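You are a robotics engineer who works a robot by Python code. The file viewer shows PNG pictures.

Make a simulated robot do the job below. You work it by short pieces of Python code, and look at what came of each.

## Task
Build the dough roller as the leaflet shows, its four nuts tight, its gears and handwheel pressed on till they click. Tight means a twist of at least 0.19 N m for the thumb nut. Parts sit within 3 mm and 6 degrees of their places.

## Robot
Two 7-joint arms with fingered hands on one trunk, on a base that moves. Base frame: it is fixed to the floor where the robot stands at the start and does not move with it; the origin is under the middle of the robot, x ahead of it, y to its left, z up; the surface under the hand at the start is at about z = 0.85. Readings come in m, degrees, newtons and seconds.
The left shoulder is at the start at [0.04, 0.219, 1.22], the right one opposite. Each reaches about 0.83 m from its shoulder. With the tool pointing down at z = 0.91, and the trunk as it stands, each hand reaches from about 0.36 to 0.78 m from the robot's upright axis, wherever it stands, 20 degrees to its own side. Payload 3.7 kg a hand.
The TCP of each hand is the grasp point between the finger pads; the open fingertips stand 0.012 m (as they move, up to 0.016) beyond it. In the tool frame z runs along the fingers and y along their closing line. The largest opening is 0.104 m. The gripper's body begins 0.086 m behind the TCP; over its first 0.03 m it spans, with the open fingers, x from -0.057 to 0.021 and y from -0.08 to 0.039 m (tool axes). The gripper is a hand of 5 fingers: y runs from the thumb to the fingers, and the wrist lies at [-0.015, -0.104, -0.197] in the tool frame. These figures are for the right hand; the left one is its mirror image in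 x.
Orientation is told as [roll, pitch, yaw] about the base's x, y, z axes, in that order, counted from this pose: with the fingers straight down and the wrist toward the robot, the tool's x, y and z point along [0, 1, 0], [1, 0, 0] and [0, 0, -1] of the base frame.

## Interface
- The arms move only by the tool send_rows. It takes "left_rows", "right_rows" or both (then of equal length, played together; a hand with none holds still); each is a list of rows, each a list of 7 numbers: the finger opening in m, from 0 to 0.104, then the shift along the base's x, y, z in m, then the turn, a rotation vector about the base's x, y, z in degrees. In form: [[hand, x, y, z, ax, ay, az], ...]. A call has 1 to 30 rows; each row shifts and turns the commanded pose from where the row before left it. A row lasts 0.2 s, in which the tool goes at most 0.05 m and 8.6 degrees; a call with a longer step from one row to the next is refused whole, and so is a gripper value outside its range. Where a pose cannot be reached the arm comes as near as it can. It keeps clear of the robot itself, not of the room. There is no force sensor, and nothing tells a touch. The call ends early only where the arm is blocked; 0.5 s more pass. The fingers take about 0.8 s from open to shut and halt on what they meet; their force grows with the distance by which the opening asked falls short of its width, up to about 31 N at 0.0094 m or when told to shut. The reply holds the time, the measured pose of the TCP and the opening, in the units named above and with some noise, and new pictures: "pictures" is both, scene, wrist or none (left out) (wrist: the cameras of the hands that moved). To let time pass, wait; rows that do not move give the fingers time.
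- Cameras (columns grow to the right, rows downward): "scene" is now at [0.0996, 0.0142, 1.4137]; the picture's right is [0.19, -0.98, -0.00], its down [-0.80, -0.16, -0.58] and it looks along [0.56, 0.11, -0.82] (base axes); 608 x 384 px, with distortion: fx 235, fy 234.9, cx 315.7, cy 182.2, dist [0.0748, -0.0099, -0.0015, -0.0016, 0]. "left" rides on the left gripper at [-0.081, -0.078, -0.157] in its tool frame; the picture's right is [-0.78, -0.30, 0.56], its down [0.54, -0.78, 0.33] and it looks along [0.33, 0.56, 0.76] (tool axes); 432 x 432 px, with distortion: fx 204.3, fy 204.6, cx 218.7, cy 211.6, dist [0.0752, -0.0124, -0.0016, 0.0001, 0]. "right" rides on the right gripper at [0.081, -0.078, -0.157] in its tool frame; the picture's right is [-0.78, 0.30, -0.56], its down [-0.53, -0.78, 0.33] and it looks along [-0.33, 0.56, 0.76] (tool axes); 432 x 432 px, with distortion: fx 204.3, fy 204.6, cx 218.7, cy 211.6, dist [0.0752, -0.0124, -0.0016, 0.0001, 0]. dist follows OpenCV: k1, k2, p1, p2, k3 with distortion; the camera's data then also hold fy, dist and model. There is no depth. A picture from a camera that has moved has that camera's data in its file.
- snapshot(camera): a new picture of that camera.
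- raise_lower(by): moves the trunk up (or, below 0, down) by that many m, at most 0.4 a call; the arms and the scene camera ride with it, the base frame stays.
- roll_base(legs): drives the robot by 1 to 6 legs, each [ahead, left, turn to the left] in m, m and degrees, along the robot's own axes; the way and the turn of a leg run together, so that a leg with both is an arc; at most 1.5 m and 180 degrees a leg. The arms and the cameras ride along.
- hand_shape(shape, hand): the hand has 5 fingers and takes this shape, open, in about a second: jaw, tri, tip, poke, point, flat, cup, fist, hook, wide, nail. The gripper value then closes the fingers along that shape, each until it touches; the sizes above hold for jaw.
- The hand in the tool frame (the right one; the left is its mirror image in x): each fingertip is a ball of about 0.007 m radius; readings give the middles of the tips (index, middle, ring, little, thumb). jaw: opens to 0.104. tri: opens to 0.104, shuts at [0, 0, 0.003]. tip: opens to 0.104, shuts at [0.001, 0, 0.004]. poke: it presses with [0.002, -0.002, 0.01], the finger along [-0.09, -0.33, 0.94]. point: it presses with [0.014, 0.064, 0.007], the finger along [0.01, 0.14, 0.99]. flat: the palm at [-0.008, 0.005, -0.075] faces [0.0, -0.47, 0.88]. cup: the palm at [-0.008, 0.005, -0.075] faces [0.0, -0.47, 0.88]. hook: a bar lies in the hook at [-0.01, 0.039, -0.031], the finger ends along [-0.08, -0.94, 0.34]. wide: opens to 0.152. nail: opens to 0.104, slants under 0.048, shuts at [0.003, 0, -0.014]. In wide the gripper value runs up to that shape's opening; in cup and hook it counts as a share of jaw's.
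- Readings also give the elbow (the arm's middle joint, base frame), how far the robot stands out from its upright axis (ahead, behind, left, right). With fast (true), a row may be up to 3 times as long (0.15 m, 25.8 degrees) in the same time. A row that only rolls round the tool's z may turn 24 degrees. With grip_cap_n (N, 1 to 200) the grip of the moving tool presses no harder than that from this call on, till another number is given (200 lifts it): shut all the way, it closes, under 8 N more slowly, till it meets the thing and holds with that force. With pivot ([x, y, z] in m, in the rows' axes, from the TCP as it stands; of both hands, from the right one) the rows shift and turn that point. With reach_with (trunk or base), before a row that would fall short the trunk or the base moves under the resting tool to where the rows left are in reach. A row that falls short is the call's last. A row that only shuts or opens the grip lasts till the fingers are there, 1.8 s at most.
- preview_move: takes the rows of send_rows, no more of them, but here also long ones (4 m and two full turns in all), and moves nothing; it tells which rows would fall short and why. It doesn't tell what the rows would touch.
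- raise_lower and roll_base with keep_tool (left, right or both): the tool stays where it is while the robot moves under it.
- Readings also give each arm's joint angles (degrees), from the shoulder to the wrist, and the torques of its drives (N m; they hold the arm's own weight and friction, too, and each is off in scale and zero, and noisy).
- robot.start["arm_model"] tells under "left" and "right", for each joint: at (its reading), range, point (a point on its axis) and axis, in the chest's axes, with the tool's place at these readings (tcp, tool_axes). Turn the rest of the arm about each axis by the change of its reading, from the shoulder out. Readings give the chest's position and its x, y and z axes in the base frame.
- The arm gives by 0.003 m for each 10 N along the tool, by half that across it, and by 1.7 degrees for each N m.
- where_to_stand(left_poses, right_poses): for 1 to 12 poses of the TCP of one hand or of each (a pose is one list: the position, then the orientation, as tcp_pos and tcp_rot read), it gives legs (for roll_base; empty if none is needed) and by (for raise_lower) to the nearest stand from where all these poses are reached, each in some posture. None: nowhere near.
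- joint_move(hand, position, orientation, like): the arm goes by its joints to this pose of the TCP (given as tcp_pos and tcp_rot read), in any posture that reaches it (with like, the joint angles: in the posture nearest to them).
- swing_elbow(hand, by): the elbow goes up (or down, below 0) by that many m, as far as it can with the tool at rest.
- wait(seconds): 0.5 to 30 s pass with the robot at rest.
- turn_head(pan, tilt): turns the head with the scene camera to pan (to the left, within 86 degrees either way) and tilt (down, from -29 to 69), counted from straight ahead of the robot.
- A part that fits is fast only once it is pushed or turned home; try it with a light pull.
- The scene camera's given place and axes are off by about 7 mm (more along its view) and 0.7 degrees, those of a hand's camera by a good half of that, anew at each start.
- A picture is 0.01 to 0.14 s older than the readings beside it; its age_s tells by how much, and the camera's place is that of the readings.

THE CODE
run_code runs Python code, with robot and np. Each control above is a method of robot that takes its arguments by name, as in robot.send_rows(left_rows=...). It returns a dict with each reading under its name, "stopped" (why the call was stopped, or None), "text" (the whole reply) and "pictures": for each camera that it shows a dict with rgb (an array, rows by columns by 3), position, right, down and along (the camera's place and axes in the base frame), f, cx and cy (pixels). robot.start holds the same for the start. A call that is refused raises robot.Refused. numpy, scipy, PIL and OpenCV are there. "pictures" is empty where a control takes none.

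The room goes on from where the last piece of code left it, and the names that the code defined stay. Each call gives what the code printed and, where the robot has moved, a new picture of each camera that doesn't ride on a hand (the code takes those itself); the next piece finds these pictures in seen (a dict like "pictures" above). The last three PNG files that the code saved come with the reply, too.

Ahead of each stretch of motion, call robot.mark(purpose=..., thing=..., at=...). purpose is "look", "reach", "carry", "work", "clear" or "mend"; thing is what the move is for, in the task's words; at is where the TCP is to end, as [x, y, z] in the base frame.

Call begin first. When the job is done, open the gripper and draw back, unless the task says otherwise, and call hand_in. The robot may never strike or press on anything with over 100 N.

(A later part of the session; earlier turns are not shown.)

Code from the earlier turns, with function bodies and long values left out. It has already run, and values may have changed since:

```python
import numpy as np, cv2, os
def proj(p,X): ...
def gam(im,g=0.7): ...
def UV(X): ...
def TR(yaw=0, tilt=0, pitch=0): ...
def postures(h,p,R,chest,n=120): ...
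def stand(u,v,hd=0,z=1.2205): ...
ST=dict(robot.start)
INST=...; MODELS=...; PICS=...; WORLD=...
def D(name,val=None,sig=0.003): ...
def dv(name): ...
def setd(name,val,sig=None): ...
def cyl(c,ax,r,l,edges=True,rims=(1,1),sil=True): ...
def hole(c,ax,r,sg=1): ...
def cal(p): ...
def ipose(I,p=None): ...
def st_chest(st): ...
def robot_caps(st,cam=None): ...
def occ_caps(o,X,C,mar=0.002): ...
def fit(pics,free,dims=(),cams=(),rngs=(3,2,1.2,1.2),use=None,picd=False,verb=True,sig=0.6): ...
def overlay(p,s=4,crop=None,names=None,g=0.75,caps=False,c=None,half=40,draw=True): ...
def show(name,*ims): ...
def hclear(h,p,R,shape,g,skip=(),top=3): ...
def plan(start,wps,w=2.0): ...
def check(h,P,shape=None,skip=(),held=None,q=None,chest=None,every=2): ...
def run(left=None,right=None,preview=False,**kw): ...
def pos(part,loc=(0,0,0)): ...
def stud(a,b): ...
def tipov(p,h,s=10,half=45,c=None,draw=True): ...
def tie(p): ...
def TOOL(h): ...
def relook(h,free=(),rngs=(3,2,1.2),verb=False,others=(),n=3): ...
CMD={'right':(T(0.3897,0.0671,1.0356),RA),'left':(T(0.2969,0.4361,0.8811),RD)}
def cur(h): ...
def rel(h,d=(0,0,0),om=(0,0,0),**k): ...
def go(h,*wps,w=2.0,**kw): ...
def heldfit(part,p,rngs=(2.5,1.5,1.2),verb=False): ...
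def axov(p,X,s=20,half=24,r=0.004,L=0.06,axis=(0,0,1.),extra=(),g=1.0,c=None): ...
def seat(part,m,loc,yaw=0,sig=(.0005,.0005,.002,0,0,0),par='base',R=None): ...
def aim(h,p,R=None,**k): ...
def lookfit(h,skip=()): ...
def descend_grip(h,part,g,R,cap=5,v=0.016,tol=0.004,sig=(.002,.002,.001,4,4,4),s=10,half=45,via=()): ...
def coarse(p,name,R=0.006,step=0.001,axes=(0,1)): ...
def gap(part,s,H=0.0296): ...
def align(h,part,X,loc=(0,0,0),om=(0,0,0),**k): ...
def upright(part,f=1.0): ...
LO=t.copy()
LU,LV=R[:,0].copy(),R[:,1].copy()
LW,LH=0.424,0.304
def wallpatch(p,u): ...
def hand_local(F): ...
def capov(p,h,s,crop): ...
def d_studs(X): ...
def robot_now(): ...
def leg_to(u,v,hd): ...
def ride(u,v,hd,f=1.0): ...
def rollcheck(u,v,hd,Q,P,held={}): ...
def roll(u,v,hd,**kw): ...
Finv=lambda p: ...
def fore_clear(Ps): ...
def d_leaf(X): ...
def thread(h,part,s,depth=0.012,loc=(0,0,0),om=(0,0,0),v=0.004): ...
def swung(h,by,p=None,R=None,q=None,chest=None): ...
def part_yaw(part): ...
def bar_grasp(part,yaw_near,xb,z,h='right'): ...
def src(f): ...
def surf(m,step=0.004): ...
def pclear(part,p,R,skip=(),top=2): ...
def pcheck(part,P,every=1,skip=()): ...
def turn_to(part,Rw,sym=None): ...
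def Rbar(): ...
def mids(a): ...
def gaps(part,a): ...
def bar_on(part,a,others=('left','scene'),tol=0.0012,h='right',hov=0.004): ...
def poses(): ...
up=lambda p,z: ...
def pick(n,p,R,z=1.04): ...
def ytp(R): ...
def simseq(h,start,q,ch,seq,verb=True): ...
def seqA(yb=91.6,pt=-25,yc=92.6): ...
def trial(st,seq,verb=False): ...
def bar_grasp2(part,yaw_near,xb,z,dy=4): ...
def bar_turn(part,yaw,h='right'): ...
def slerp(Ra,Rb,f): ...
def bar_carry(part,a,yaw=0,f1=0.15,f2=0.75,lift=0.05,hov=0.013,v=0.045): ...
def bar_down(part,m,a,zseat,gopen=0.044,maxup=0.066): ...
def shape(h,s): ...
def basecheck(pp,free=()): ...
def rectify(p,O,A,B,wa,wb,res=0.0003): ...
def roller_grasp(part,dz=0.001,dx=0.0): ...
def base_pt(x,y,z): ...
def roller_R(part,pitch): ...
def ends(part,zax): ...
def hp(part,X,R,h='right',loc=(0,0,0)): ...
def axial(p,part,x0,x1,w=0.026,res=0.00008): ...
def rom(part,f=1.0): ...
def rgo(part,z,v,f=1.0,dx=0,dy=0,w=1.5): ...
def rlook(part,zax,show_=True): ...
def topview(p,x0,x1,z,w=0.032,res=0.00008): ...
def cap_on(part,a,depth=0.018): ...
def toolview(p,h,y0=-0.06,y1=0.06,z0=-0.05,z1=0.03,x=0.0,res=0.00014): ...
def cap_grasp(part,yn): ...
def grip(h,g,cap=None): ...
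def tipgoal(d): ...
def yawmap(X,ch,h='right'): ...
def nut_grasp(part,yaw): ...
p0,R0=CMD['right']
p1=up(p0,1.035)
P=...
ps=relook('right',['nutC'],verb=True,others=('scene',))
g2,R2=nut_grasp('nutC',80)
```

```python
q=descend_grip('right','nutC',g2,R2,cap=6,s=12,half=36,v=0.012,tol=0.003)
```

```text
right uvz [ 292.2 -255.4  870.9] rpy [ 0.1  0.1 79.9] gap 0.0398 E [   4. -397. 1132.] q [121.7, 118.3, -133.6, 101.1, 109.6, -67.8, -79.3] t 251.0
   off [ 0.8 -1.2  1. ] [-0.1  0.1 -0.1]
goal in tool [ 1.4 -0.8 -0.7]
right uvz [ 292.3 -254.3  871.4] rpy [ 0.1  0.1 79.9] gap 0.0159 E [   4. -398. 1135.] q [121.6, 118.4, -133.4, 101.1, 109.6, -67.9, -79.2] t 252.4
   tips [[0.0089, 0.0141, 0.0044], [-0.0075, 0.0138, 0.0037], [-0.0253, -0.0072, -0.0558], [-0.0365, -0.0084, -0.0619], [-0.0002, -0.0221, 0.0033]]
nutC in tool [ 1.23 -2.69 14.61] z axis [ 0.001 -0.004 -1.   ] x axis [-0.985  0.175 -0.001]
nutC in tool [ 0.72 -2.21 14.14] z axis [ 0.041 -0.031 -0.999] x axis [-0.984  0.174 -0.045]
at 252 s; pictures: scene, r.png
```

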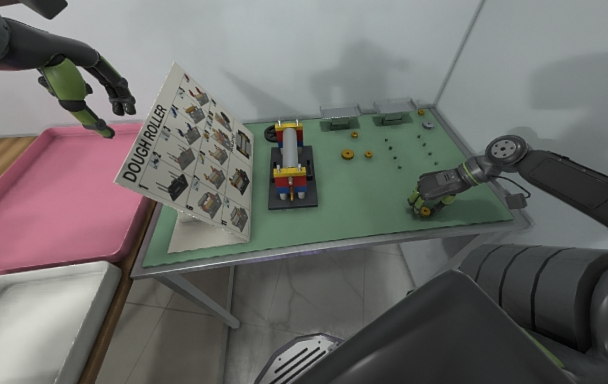

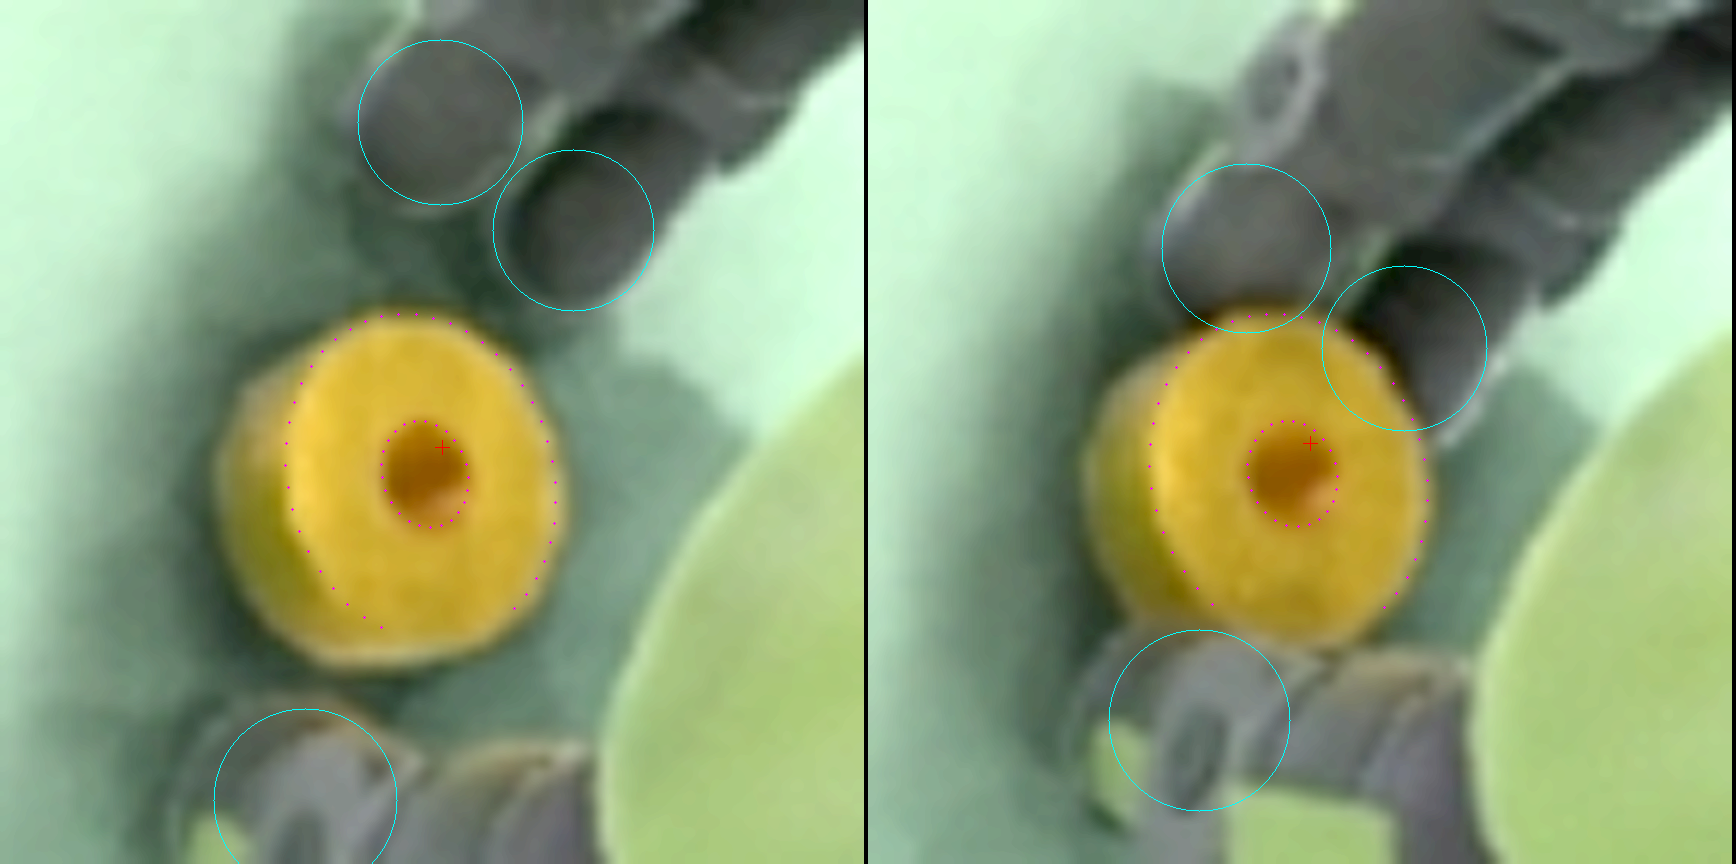

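```python
MODELS['nut'][0]['rims']=(1,1); MODELS['nut'][0]['sil']=True
pn=[p for p in PICS if p['cam']=='right' and 'nutC' in p['inst'] and p['st']['t']>100 and np.linalg.norm(p['position']-ipose(INST['nutC'])[0])<0.28]
print([p['st']['t'] for p in pn]); fit(pn,['nutC'],dims=['nutR','nutH','nutr'],rngs=(1.5,1.2,1.2))
heldfit('nutC',q,(1.5,1.2,1.2))
def nut_carry(part,s,yaw,hov=0.010,f2=0.7):
    p0,R0=CMD['right']; y0=ytp(R0)[0]; R=TR(yaw); X=hp(part,s+[0,0,hov],R); ym=lambda f:TR(y0+(yaw-y0)*f)
    return X,R,plan(cur('right'),[dict(p=p0+[0,0,0.016],v=0.01),dict(p=p0+[0,0,0.05],v=0.03),dict(p=up(p0+(X-p0)*f2,X[2]+0.014),R=ym(0.7),v=0.045,a=8),dict(p=X,R=R,v=0.03,a=8)],w=2.2)
X,R,P=nut_carry('nutC',stud(-1,1),190)
check('right',P,held=0.02); pcheck('nutC',P); run(right=P,preview=True)
```

```text
[112.3, 113.5, 115.2, 138.8, 141.0, 161.2, 163.1, 177.8, 179.3, 181.2, 198.3, 200.4, 233.7, 235.0, 249.6, 251.0]
dims nutR=12.2(0.0) nutH=14.4(0.2) nutr=4.3(0.0)
nutC uvz [ 290.4 -256.5  856.8] rpy [ 0. -0. -0.] sd [0.05 0.08 0.  ] [0. 0. 0.] n 722 mad 0.27
nutC in tool [ 0.45 -2.   14.03] z axis [ 0.063 -0.036 -0.997] x axis [-0.982  0.173 -0.069]
0 [ 291. -254.  872.] g0 E [   4. -399. 1134.] q [ 122.  118. -134.  101.  110.  -68.  -79.] arm [472.  53. 455. 168. 390.] [(4.3, 'table', 'mid2'), (120.8, 'wallR', 'wrist')] 
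2 [ 292. -254.  896.] g0 E [   1. -400. 1137.] q [ 121.  118. -129.  103.  110.  -71.  -77.] arm [472.  52. 455. 192. 395.] [(28.7, 'table', 'mid2'), (121.1, 'wallR', 'wrist')] 
4 [ 299. -225.  933.] g0 E [  28. -402. 1150.] q [ 122.  113. -126.  105.  113.  -76.  -76.] arm [472.  50. 431. 229. 371.] [(65.4, 'table', 'mid2'), (151.1, 'wallR', 'wrist')] 
6 [ 313. -171.  957.] g0 E [  91. -395. 1183.] q [ 124.  100. -131.  106.  119.  -77.  -81.] arm [472.  57. 389. 253. 318.] [(89.4, 'table', 'mid2'), (189.4, 'cap2', 'mid1')] 
8 [ 327. -117.  981.] g0 E [ 158. -367. 1232.] q [ 125.   84. -135.  103.  129.  -76.  -89.] arm [472.  85. 350. 277. 268.] [(113.5, 'table', 'mid2'), (142.4, 'cap2', 'mid1')] 
10 [ 341.  -63. 1005.] g0 E [ 216. -317. 1274.] q [ 121.   68. -133.   98.  137.  -78.  -99.] arm [426. 135. 316. 301. 229.] [(101.0, 'base', 'lit1'), (102.7, 'cap2', 'lit1')] 
12 [ 355.   -9. 1029.] g0 E [ 260. -254. 1298.] q [ 117.   54. -129.   91.  143.  -84. -108.] arm [370. 198. 289. 324. 208.] [(67.7, 'cap2', 'mid2'), (70.7, 'base', 'mid2')] 
14 [ 369.   44. 1033.] g0 E [ 291. -182. 1303.] q [ 112.   40. -125.   80.  144.  -91. -118.] arm [301. 270. 269. 329. 194.] [(32.8, 'base', 'thb2'), (44.3, 'cap2', 'thb2')] 
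16 [ 383.   98. 1027.] g0 E [ 307. -104. 1292.] q [ 107.   26. -122.   67.  143.  -99. -130.] arm [227. 348. 256. 322. 187.] [(24.6, 'base', 'thb2'), (34.7, 'silver', 'thb2')] 
18 [ 389.  122. 1024.] g0 E [ 308.  -67. 1284.] q [ 104.   20. -121.   59.  141. -103. -136.] arm [194. 359. 253. 319. 186.] [(16.4, 'base', 'thb2'), (32.1, 'cap2', 'ix2')] 
part: [(0, 0.4, 'table'), (1, 7.6, 'table'), (2, 24.8, 'table'), (3, 45.4, 'table'), (4, 61.5, 'table'), (5, 73.5, 'table'), (6, 85.5, 'table'), (7, 97.6, 'table'), (8, 109.6, 'table'), (9, 121.6, 'table'), (10, 115.4, 'cap2'), (11, 89.9, 'cap2'), (12, 67.8, 'cap2'), (13, 47.8, 'base'), (14, 25.1, 'base'), (15, 14.2, 'base'), (16, 15.9, 'base'), (17, 9.3, 'base'), (18, 8.5, 'base')]
19 rows: every row is in reach
at 252 s; pictures: scene
```

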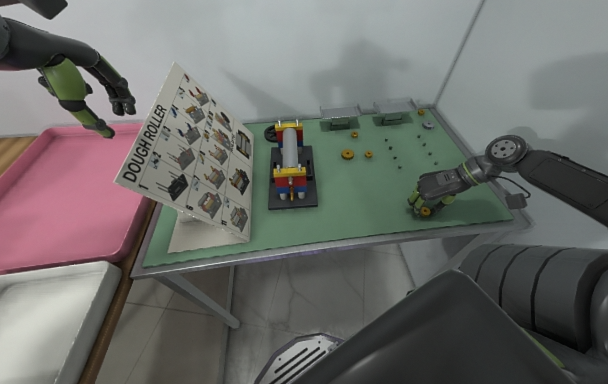

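```python
nB=D('nutB',0.0129,0.001); nC=D('nutC',0.001,0.0005); nC2=D('nutC2',0.001,0.001); nH=D('nutH'); nR=D('nutR')
MODELS['nut']=[cyl((0,0,nC2),2,nB,nH-nC-nC2,rims=(1,0),sil=True),cyl((0,0,nH-nC),2,nR,nC,rims=(0,1),sil=False),hole((0,0,nH),2,D('nutr'))]
pn2=[p for p in pn if p['st']['t']>240 or p['st']['t']<116]
fit(pn2,['nutC'],dims=['nutR','nutH','nutr','nutB','nutC2'],rngs=(1.5,1.2,1.0))
I=INST[WORLD['nutC']]; I['R']=I['R0'].copy(); I['t']=I['t0'].copy(); heldfit('nutC',q,(1.5,1.2,1.0))
show('a.png',*[overlay(p,20,c=ipose(INST['nutC'])[0]+[0,0,0.008],half=22,g=1.0) for p in (pn2[2],pn2[-1])])
show('b.png',overlay(q,20,c=pos('nutC',(0,0,0.008)),half=22,g=1.0),gam(cv2.resize(pn2[2]['rgb'][180:260,100:180],None,fx=11,fy=11,interpolation=cv2.INTER_CUBIC),1.5))
```

```text
dims nutR=12.3(0.1) nutH=15.5(0.3) nutr=4.2(0.1) nutB=12.3(0.1) nutC2=0.9(0.5)
nutC uvz [ 290.2 -257.2  856.8] rpy [-0.  0. -0.] sd [0.08 0.14 0.  ] [0. 0. 0.] n 357 mad 0.21
nutC in tool [ 1.03 -2.68 14.31] z axis [ 0.047 -0.022 -0.999] x axis [-0.983  0.174 -0.05 ]
at 252 s; pictures: a.png, b.png
```

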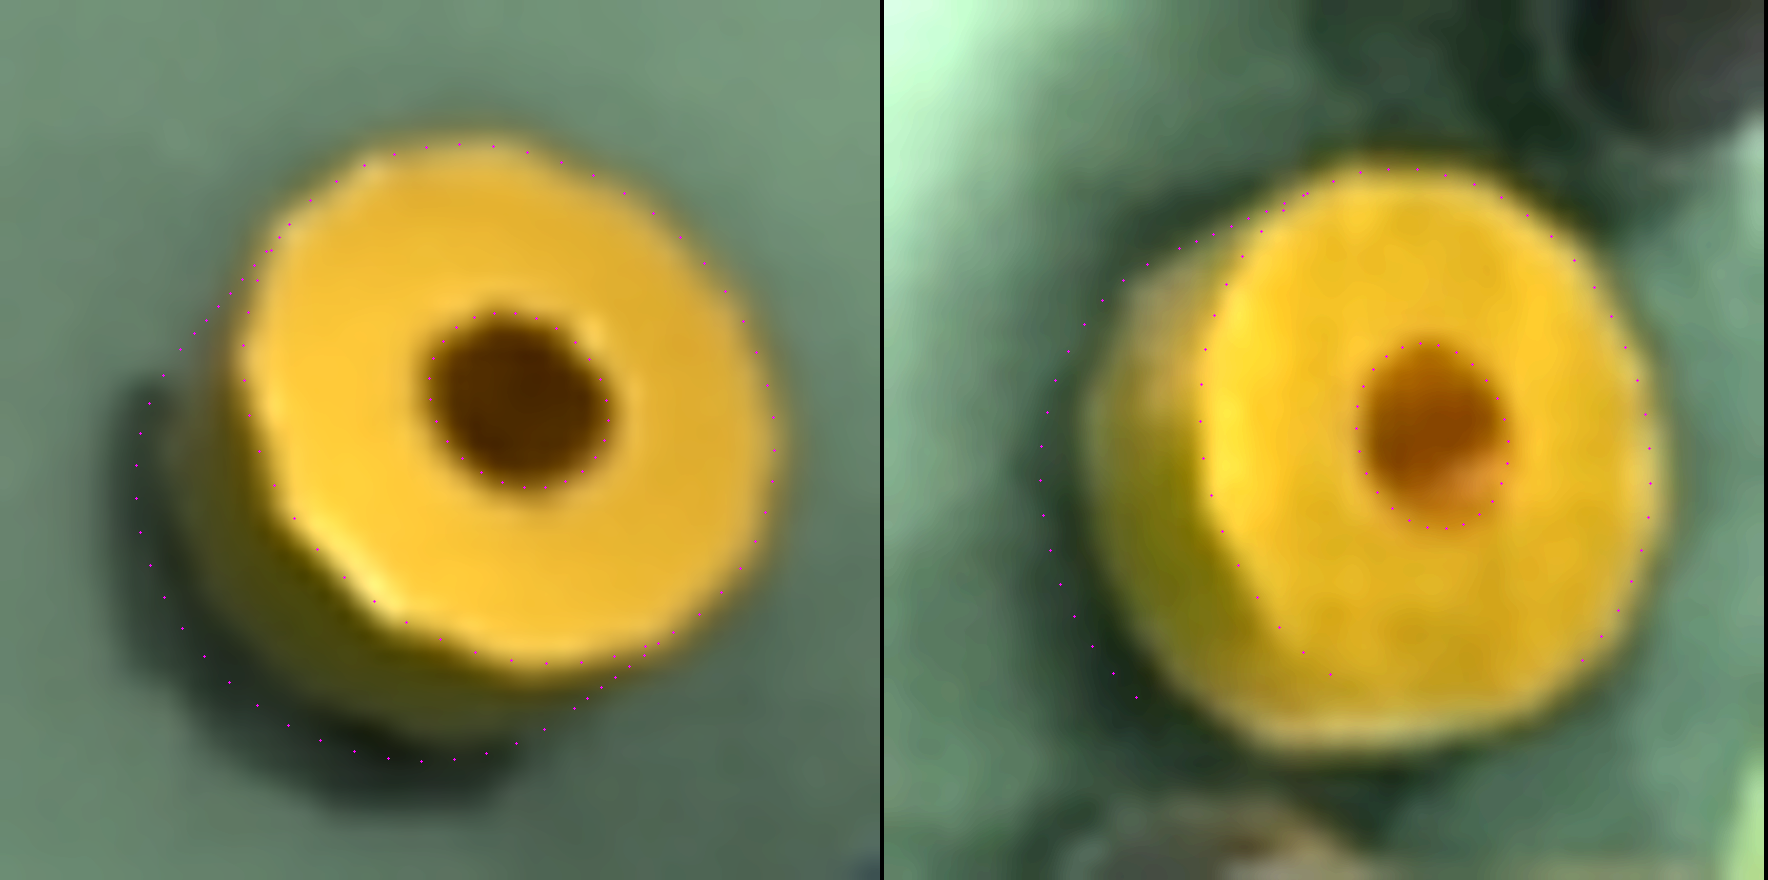

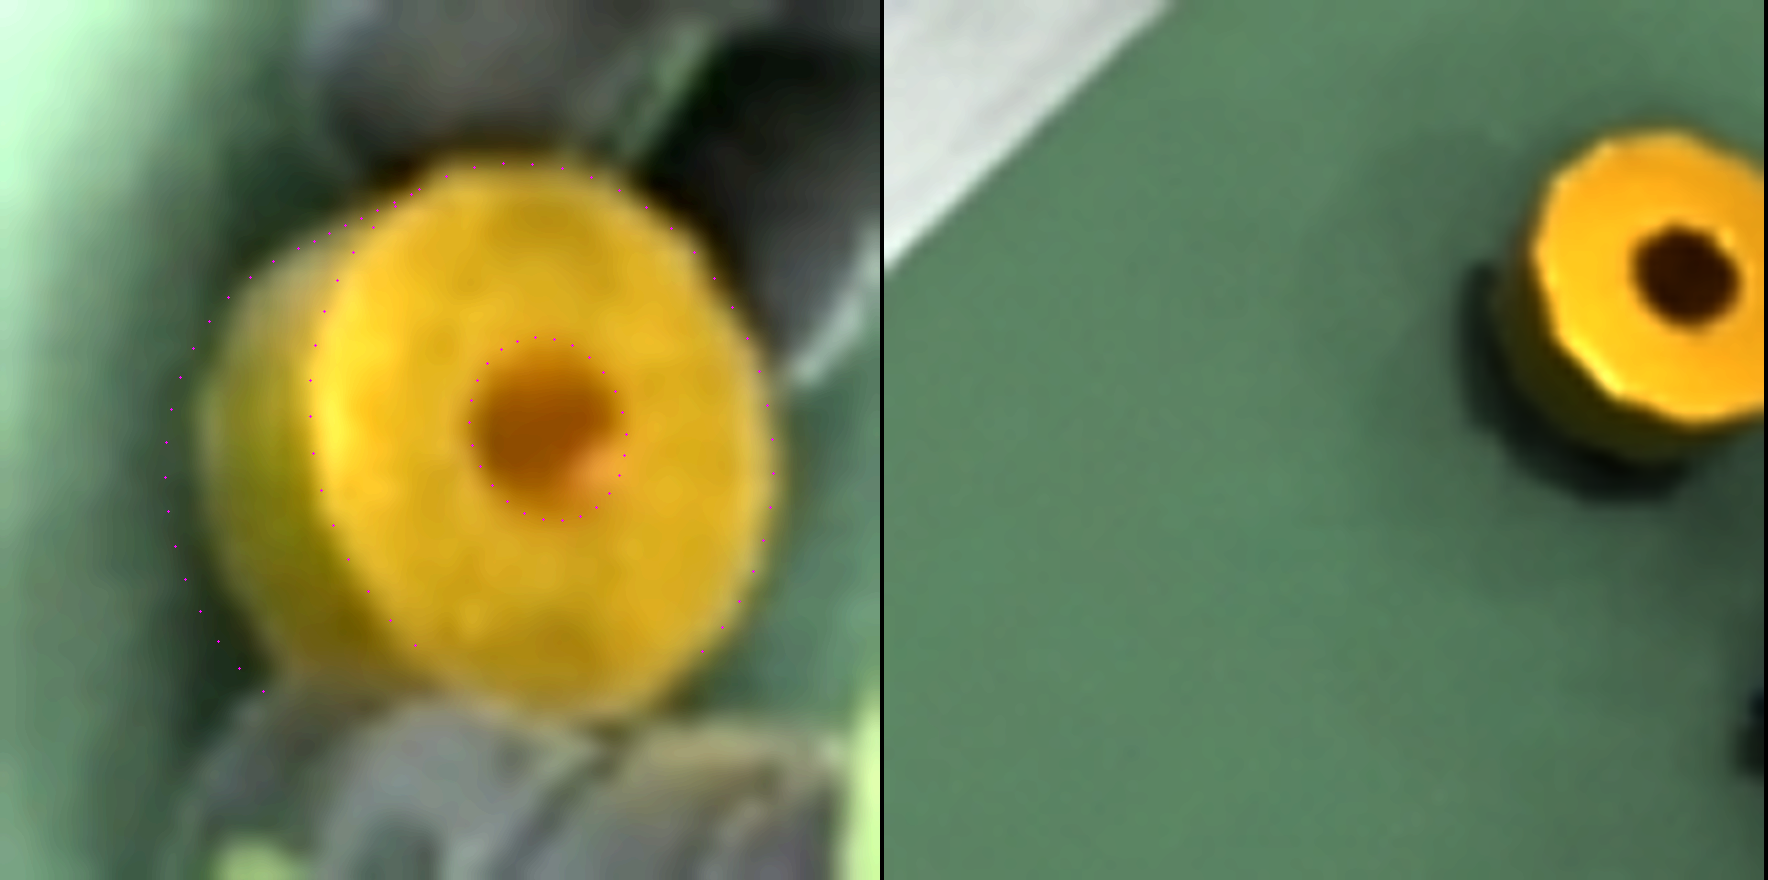

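```python
sc=[]
for p in PICS:
    q_=cal(p)
    for n in ('nutA','nutB','nutC','nutD'):
        if n not in p['inst']: continue
        X=ipose(INST[n])[0]+[0,0,0.008]; d=q_['position']-X; L=np.linalg.norm(d); uv=proj(q_,X)[0]; H,W=p['rgb'].shape[:2]
        if -d@q_['along']>0.03 and 12<uv[0]<W-12 and 12<uv[1]<H-12 and not occ_caps(q_['position'],X[None],robot_caps(p['st'],p['cam']))[0]:
            sc.append((round(np.degrees(np.arcsin(d[2]/L))),round(L,2),p['id'],n))
sc.sort(key=lambda s:s[1]/np.cos(np.radians(s[0]))**3); print(sc[:10])
def sideview(p,X,w=0.022,res=0.0001):
    d=X-cal(p)['position']; a=np.cross(d,[0,0,1.]); a/=np.linalg.norm(a); b=np.cross(d,a); b/=np.linalg.norm(b); return gam(rectify(p,X,a,b,w,w,res),0.7)
ims=[sideview(PICS[int(s[2][1:])],ipose(INST[s[3]])[0]+[0,0,0.008]) for s in sc[:8]]
show('a.png',*[np.vstack(ims[i:i+2]) for i in range(0,8,2)])
def leafview(u0,u1,v0,v1,n=3,res=0.00012,skip=0):
    c=LO+LU*(u0+u1)/2+LV*(v0+v1)/2; o=[]
    for p in PICS:
        q_=cal(p); G=np.array([LO+LU*u+LV*v for u in (u0,(u0+u1)/2,u1) for v in (v0,(v0+v1)/2,v1)]); uv=proj(q_,G); H,W=p['rgb'].shape[:2]
        if ((G-q_['position'])@q_['along']>0.03).all() and (uv>0).all() and (uv<[W,H]).all() and not occ_caps(q_['position'],G,robot_caps(p['st'],p['cam'])).any():
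            J=np.array([proj(q_,c+1e-3*e)[0]-proj(q_,c)[0] for e in (LU,LV)]); o.append((np.linalg.svd(J)[1][-1],p['id']))
    o.sort(reverse=True); print(o[:6]); return [gam(rectify(PICS[int(i[1:])],c,LU,-LV,(u1-u0)/2,(v1-v0)/2,res),1.2) for _,i in o[skip:skip+n]]
print(LW,LH)
ims=leafview(0.17,0.26,0.085,0.17,2,res=0.0001); show('b.png',*ims)
```

```text
[(25, np.float64(0.4), 'p12', 'nutB'), (29, np.float64(0.36), 'p9', 'nutB'), (34, np.float64(0.31), 'p13', 'nutA'), (35, np.float64(0.3), 'p147', 'nutB'), (35, np.float64(0.3), 'p148', 'nutB'), (25, np.float64(0.41), 'p13', 'nutB'), (24, np.float64(0.42), 'p147', 'nutD'), (24, np.float64(0.42), 'p148', 'nutD'), (30, np.float64(0.36), 'p132', 'nutA'), (30, np.float64(0.36), 'p133', 'nutA')]
0.424 0.304
[(np.float64(1.0044406206058147), 'p49'), (np.float64(0.9749024002505335), 'p45'), (np.float64(0.9473920411127449), 'p47'), (np.float64(0.695502730524495), 'p140'), (np.float64(0.6908343653911103), 'p85'), (np.float64(0.6703376582687206), 'p137')]
at 252 s; pictures: a.png, b.png
```

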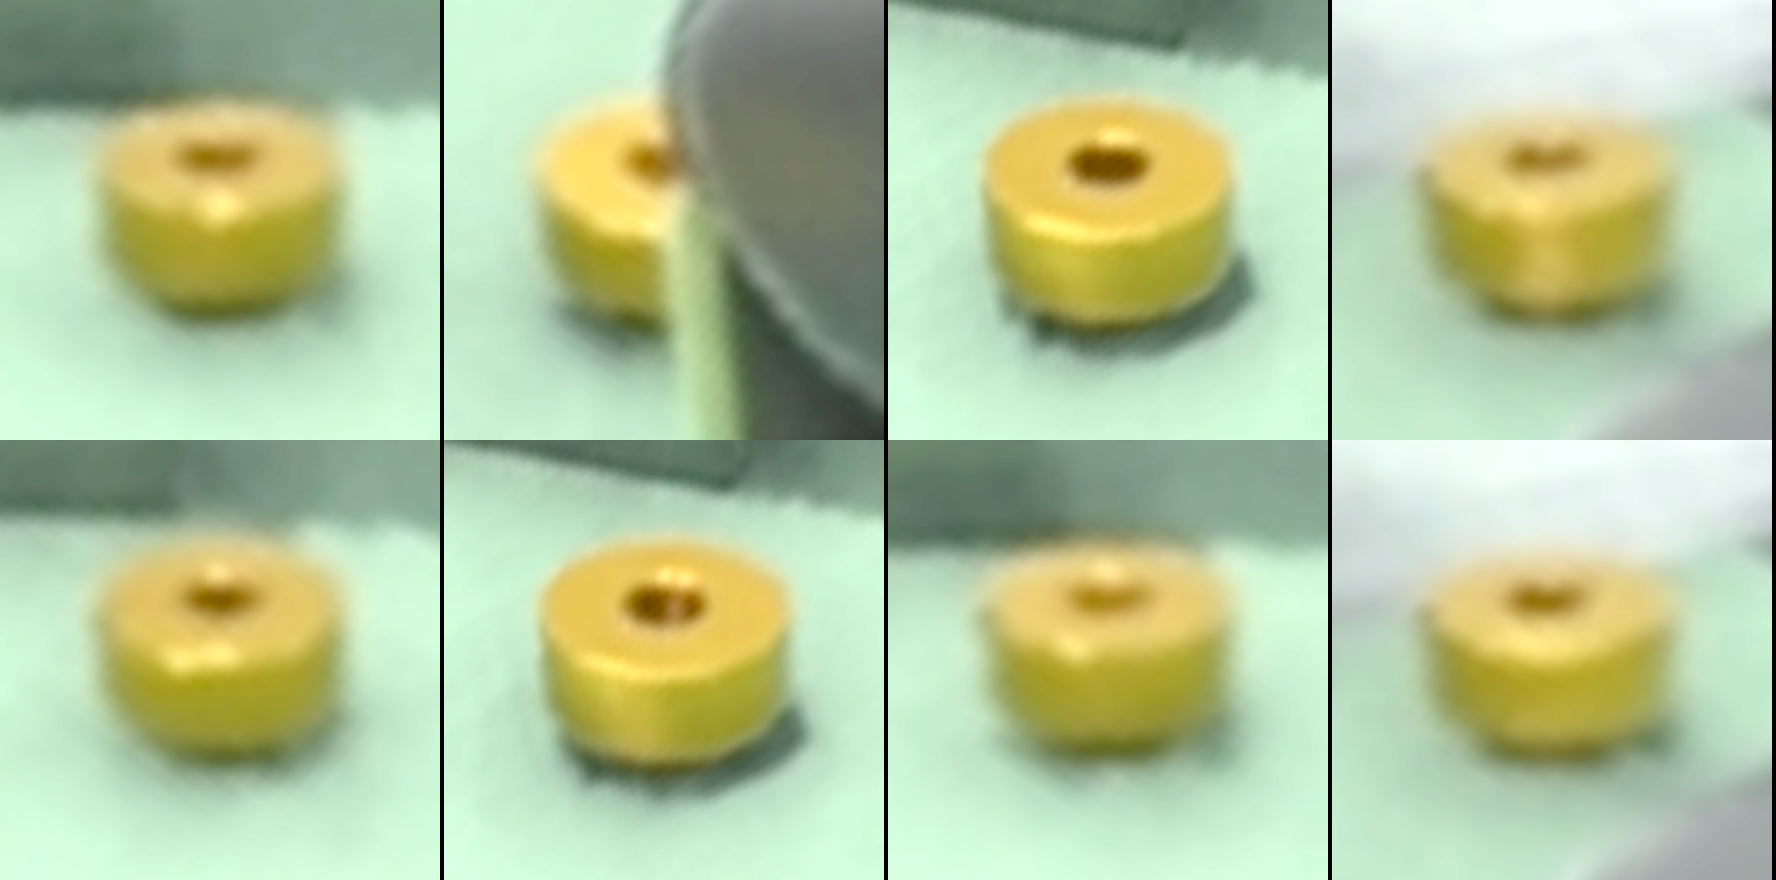

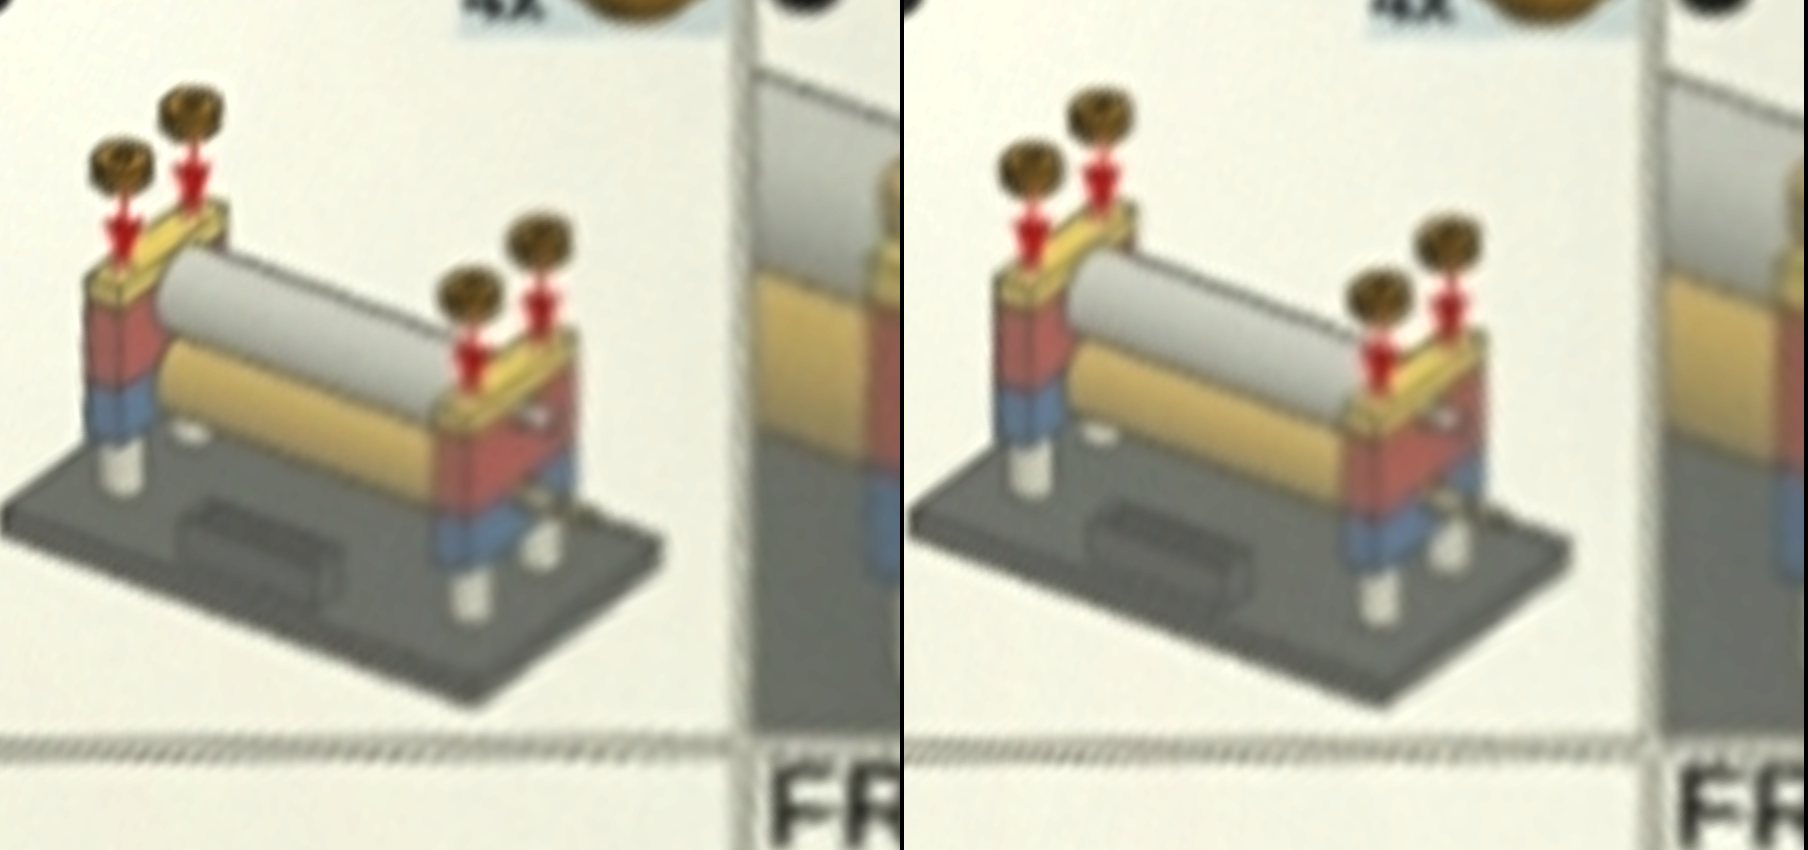

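```python
setd('nutC2',0.004,0.001); setd('nutH',0.015,0.0005); setd('nutB',0.0126,0.0003)
MODELS['nut'].append(cyl((0,0,0),2,0.0085,nC2,edges=False))
pn3=pn2+[PICS[147],PICS[132]]
fit(pn3,['nutC','nutA','nutB'],dims=['nutR','nutH','nutr','nutB','nutC2'],rngs=(1.5,1.0,0.8))
I=INST[WORLD['nutC']]; I['R']=I['R0'].copy(); I['t']=I['t0'].copy(); heldfit('nutC',q,(1.2,1.0,0.8))
X,R,P=nut_carry('nutC',stud(-1,1),190)
R=TR(190)
robot.mark(purpose='carry',thing='thumb nut',at=[float(x) for x in X+[0,0,-0.014]])
run(right=P)
pp=relook('right',others=('left','scene'))
heldfit('nutC',pp,(2,1.2,0.8),verb=True); gap('nutC',stud(-1,1),dv('nutH')); print(ST['right_fingertips'])
def nshow(pp,s,name='r.png'): show(name,overlay(pp[0],14,c=s+[0,0,0.005],half=30,g=1),overlay(pp[1],14,c=s,half=24,g=1),overlay(pp[2],18,c=s,half=12,g=1))
nshow(pp,stud(-1,1))
```

```text
dims nutR=12.3(0.0) nutH=15.0(0.2) nutr=4.1(0.1) nutB=12.3(0.1) nutC2=5.0(0.3)
nutC uvz [ 290.3 -256.9  856.8] rpy [-0.  0. -0.] sd [0.07 0.11 0.  ] [0. 0. 0.] n 426 mad 0.19
nutA uvz [ 531.  -171.5  856.8] rpy [-0. -0.  0.] sd [0.19 0.11 0.  ] [0. 0. 0.] n 129 mad 0.16
nutB uvz [ 638.4 -150.5  856.8] rpy [-0.  0.  0.] sd [0.36 0.17 0.  ] [0. 0. 0.] n 99 mad 0.25
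nutC in tool [ 1.13 -2.48 14.09] z axis [ 0.036 -0.028 -0.999] x axis [-0.984  0.174 -0.04 ]
right uvz [ 388.9  124.4 1023.1] rpy [   0.1   -0.1 -169.8] gap 0.016 E [ 317.  -76. 1268.] q [100.8, 22.1, -111.8, 61.4, 134.8, -105.0, -131.4] t 256.9
   off [ 0.3  2.1 -0.6] [-0.1  0.1  0.2]
nutC_h49 uvz [ 390.2  125.2 1009.1] rpy [  0.4  -1.2 110.1] sd [0.46 0.53 0.6 ] [1.7 1.6 4. ] n 65 mad 0.12
nutC in tool [ 0.87 -1.7  14.27] z axis [ 0.019 -0.007 -1.   ] x axis [-0.984  0.175 -0.019]
bottom - stud [-2.05  3.4   8.  ] top [-1.86  3.14 22.96]
[[0.0092, 0.0134, 0.0041], [-0.0075, 0.0138, 0.0037], [-0.0253, -0.0052, -0.0648], [-0.0366, -0.0063, -0.0701], [-0.0006, -0.0193, 0.0027]]
at 257 s; pictures: scene, r.png
```

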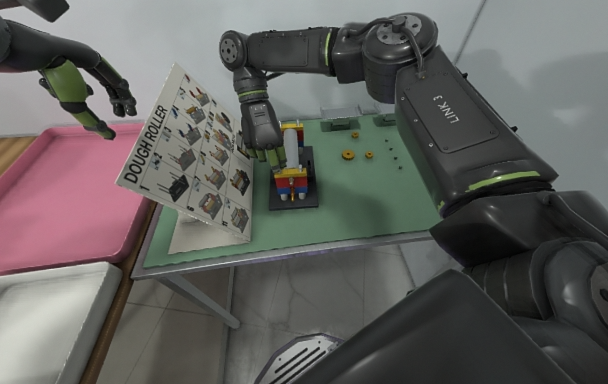

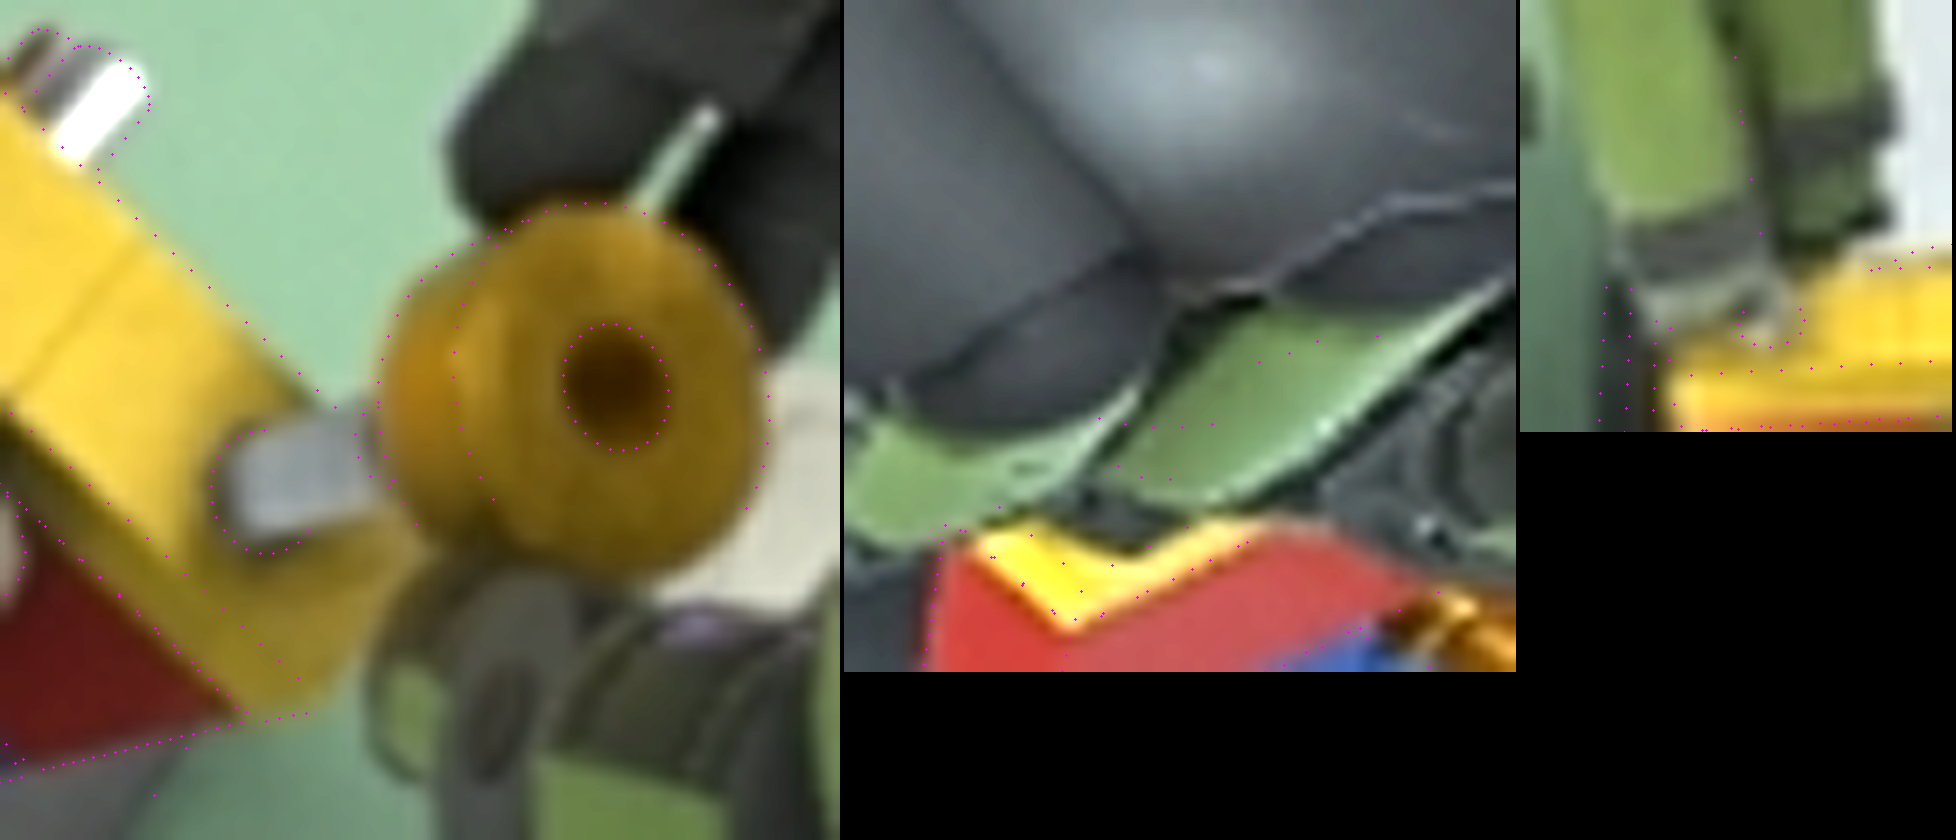

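```python
s=stud(-1,1)
go('right',align('right','nutC',s+[0,0,0.003],om=upright('nutC',0.5),v=0.004),w=1)
pp=relook('right',others=('left','scene')); heldfit('nutC',pp[0],(1.5,1.0,0.8)); gap('nutC',s,dv('nutH')); print(ST['right_joint torques'])
show('r.png',axov(pp[0],s,s=16,half=28,extra=['nutC','cap2'],L=0.02),overlay(pp[0],2))
```

```text
right uvz [ 390.5  121.  1018.6] rpy [   0.1    0.3 -169.9] gap 0.016 E [ 311.  -81. 1267.] q [100.5, 22.7, -111.9, 62.0, 134.0, -104.4, -131.7] t 257.8
   off [-0.1  1.9 -0.1] [0.4 0.1 0.1]
nutC in tool [ 0.9  -1.67 14.23] z axis [ 0.017 -0.011 -1.   ] x axis [-0.984  0.175 -0.019]
bottom - stud [ 0.15 -0.86  3.14] top [ 0.3  -1.05 18.1 ]
[15.56, -1.58, 4.99, -0.89, 0.48, -0.4, 0.17]
at 258 s; pictures: scene, r.png
```

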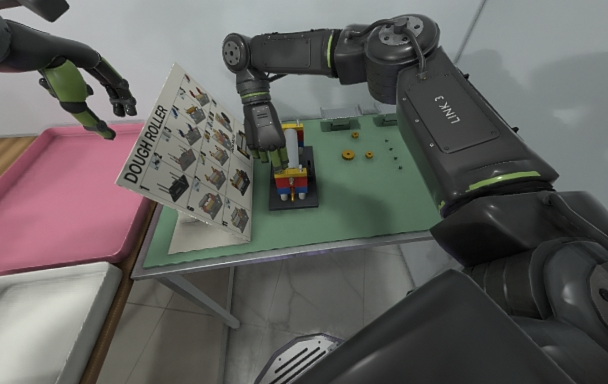

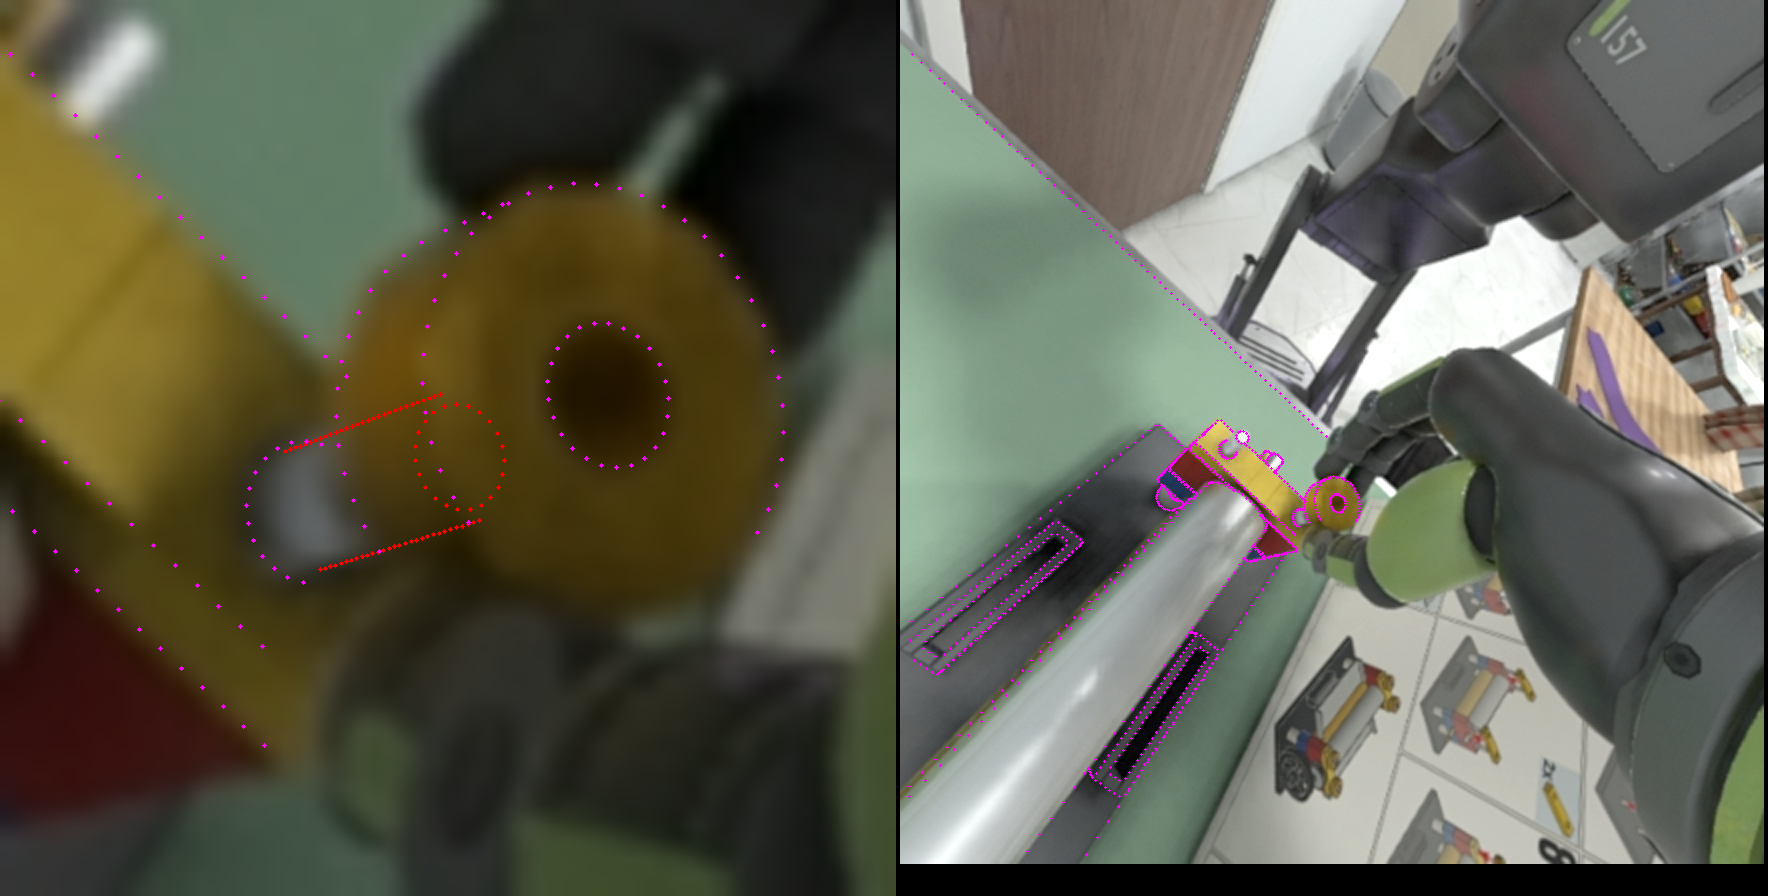

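```python
def nlook(part,s,rngs=(1.5,1.0,0.8),others=()):
    pp=relook('right',others=others); p=pp[0] if others else pp; I=INST[WORLD[part]]; I['sig'][2]=0.002; heldfit(part,pp,rngs); gap(part,s,dv('nutH')); print('   tcp z',round(TOOL('right')[0][2]*1e3,1),'torq',ST['right_joint torques'],'tips',(np.array(ST['right_fingertips'])[[0,1,4]]*1e3).round(1).tolist()); return p
go('right',align('right','nutC',s+[0,0,0.001],v=0.002),align('right','nutC',s+[0,0,-0.004],v=0.002),w=1)
p=nlook('nutC',s)
show('r.png',axov(p,s,s=16,half=28,extra=['nutC','cap2'],L=0.02,g=0.7),axov(pp[0],s,s=16,half=28,extra=[],L=0.02,g=0.7))
```

```text
right uvz [ 390.6  121.3 1013. ] rpy [   0.1    0.3 -169.9] gap 0.0161 E [ 315.  -80. 1266.] q [99.9, 22.7, -111.8, 62.1, 133.6, -103.9, -131.8] t 259.6
   off [0.2 1.4 1.5] [0.4 0.1 0.1]
nutC in tool [ 1.13 -2.06 13.71] z axis [ 0.029 -0.002 -1.   ] x axis [-0.984  0.175 -0.029]
bottom - stud [ 0.23 -0.6  -2.49] top [ 0.28 -0.97 12.47]
   tcp z 1012.3 torq [15.41, 0.15, 4.43, -0.42, 0.31, -0.38, 0.16] tips [[9.2, 13.4, 4.1], [-7.5, 13.8, 3.7], [-0.6, -19.3, 2.7]]
at 260 s; pictures: scene, r.png
```

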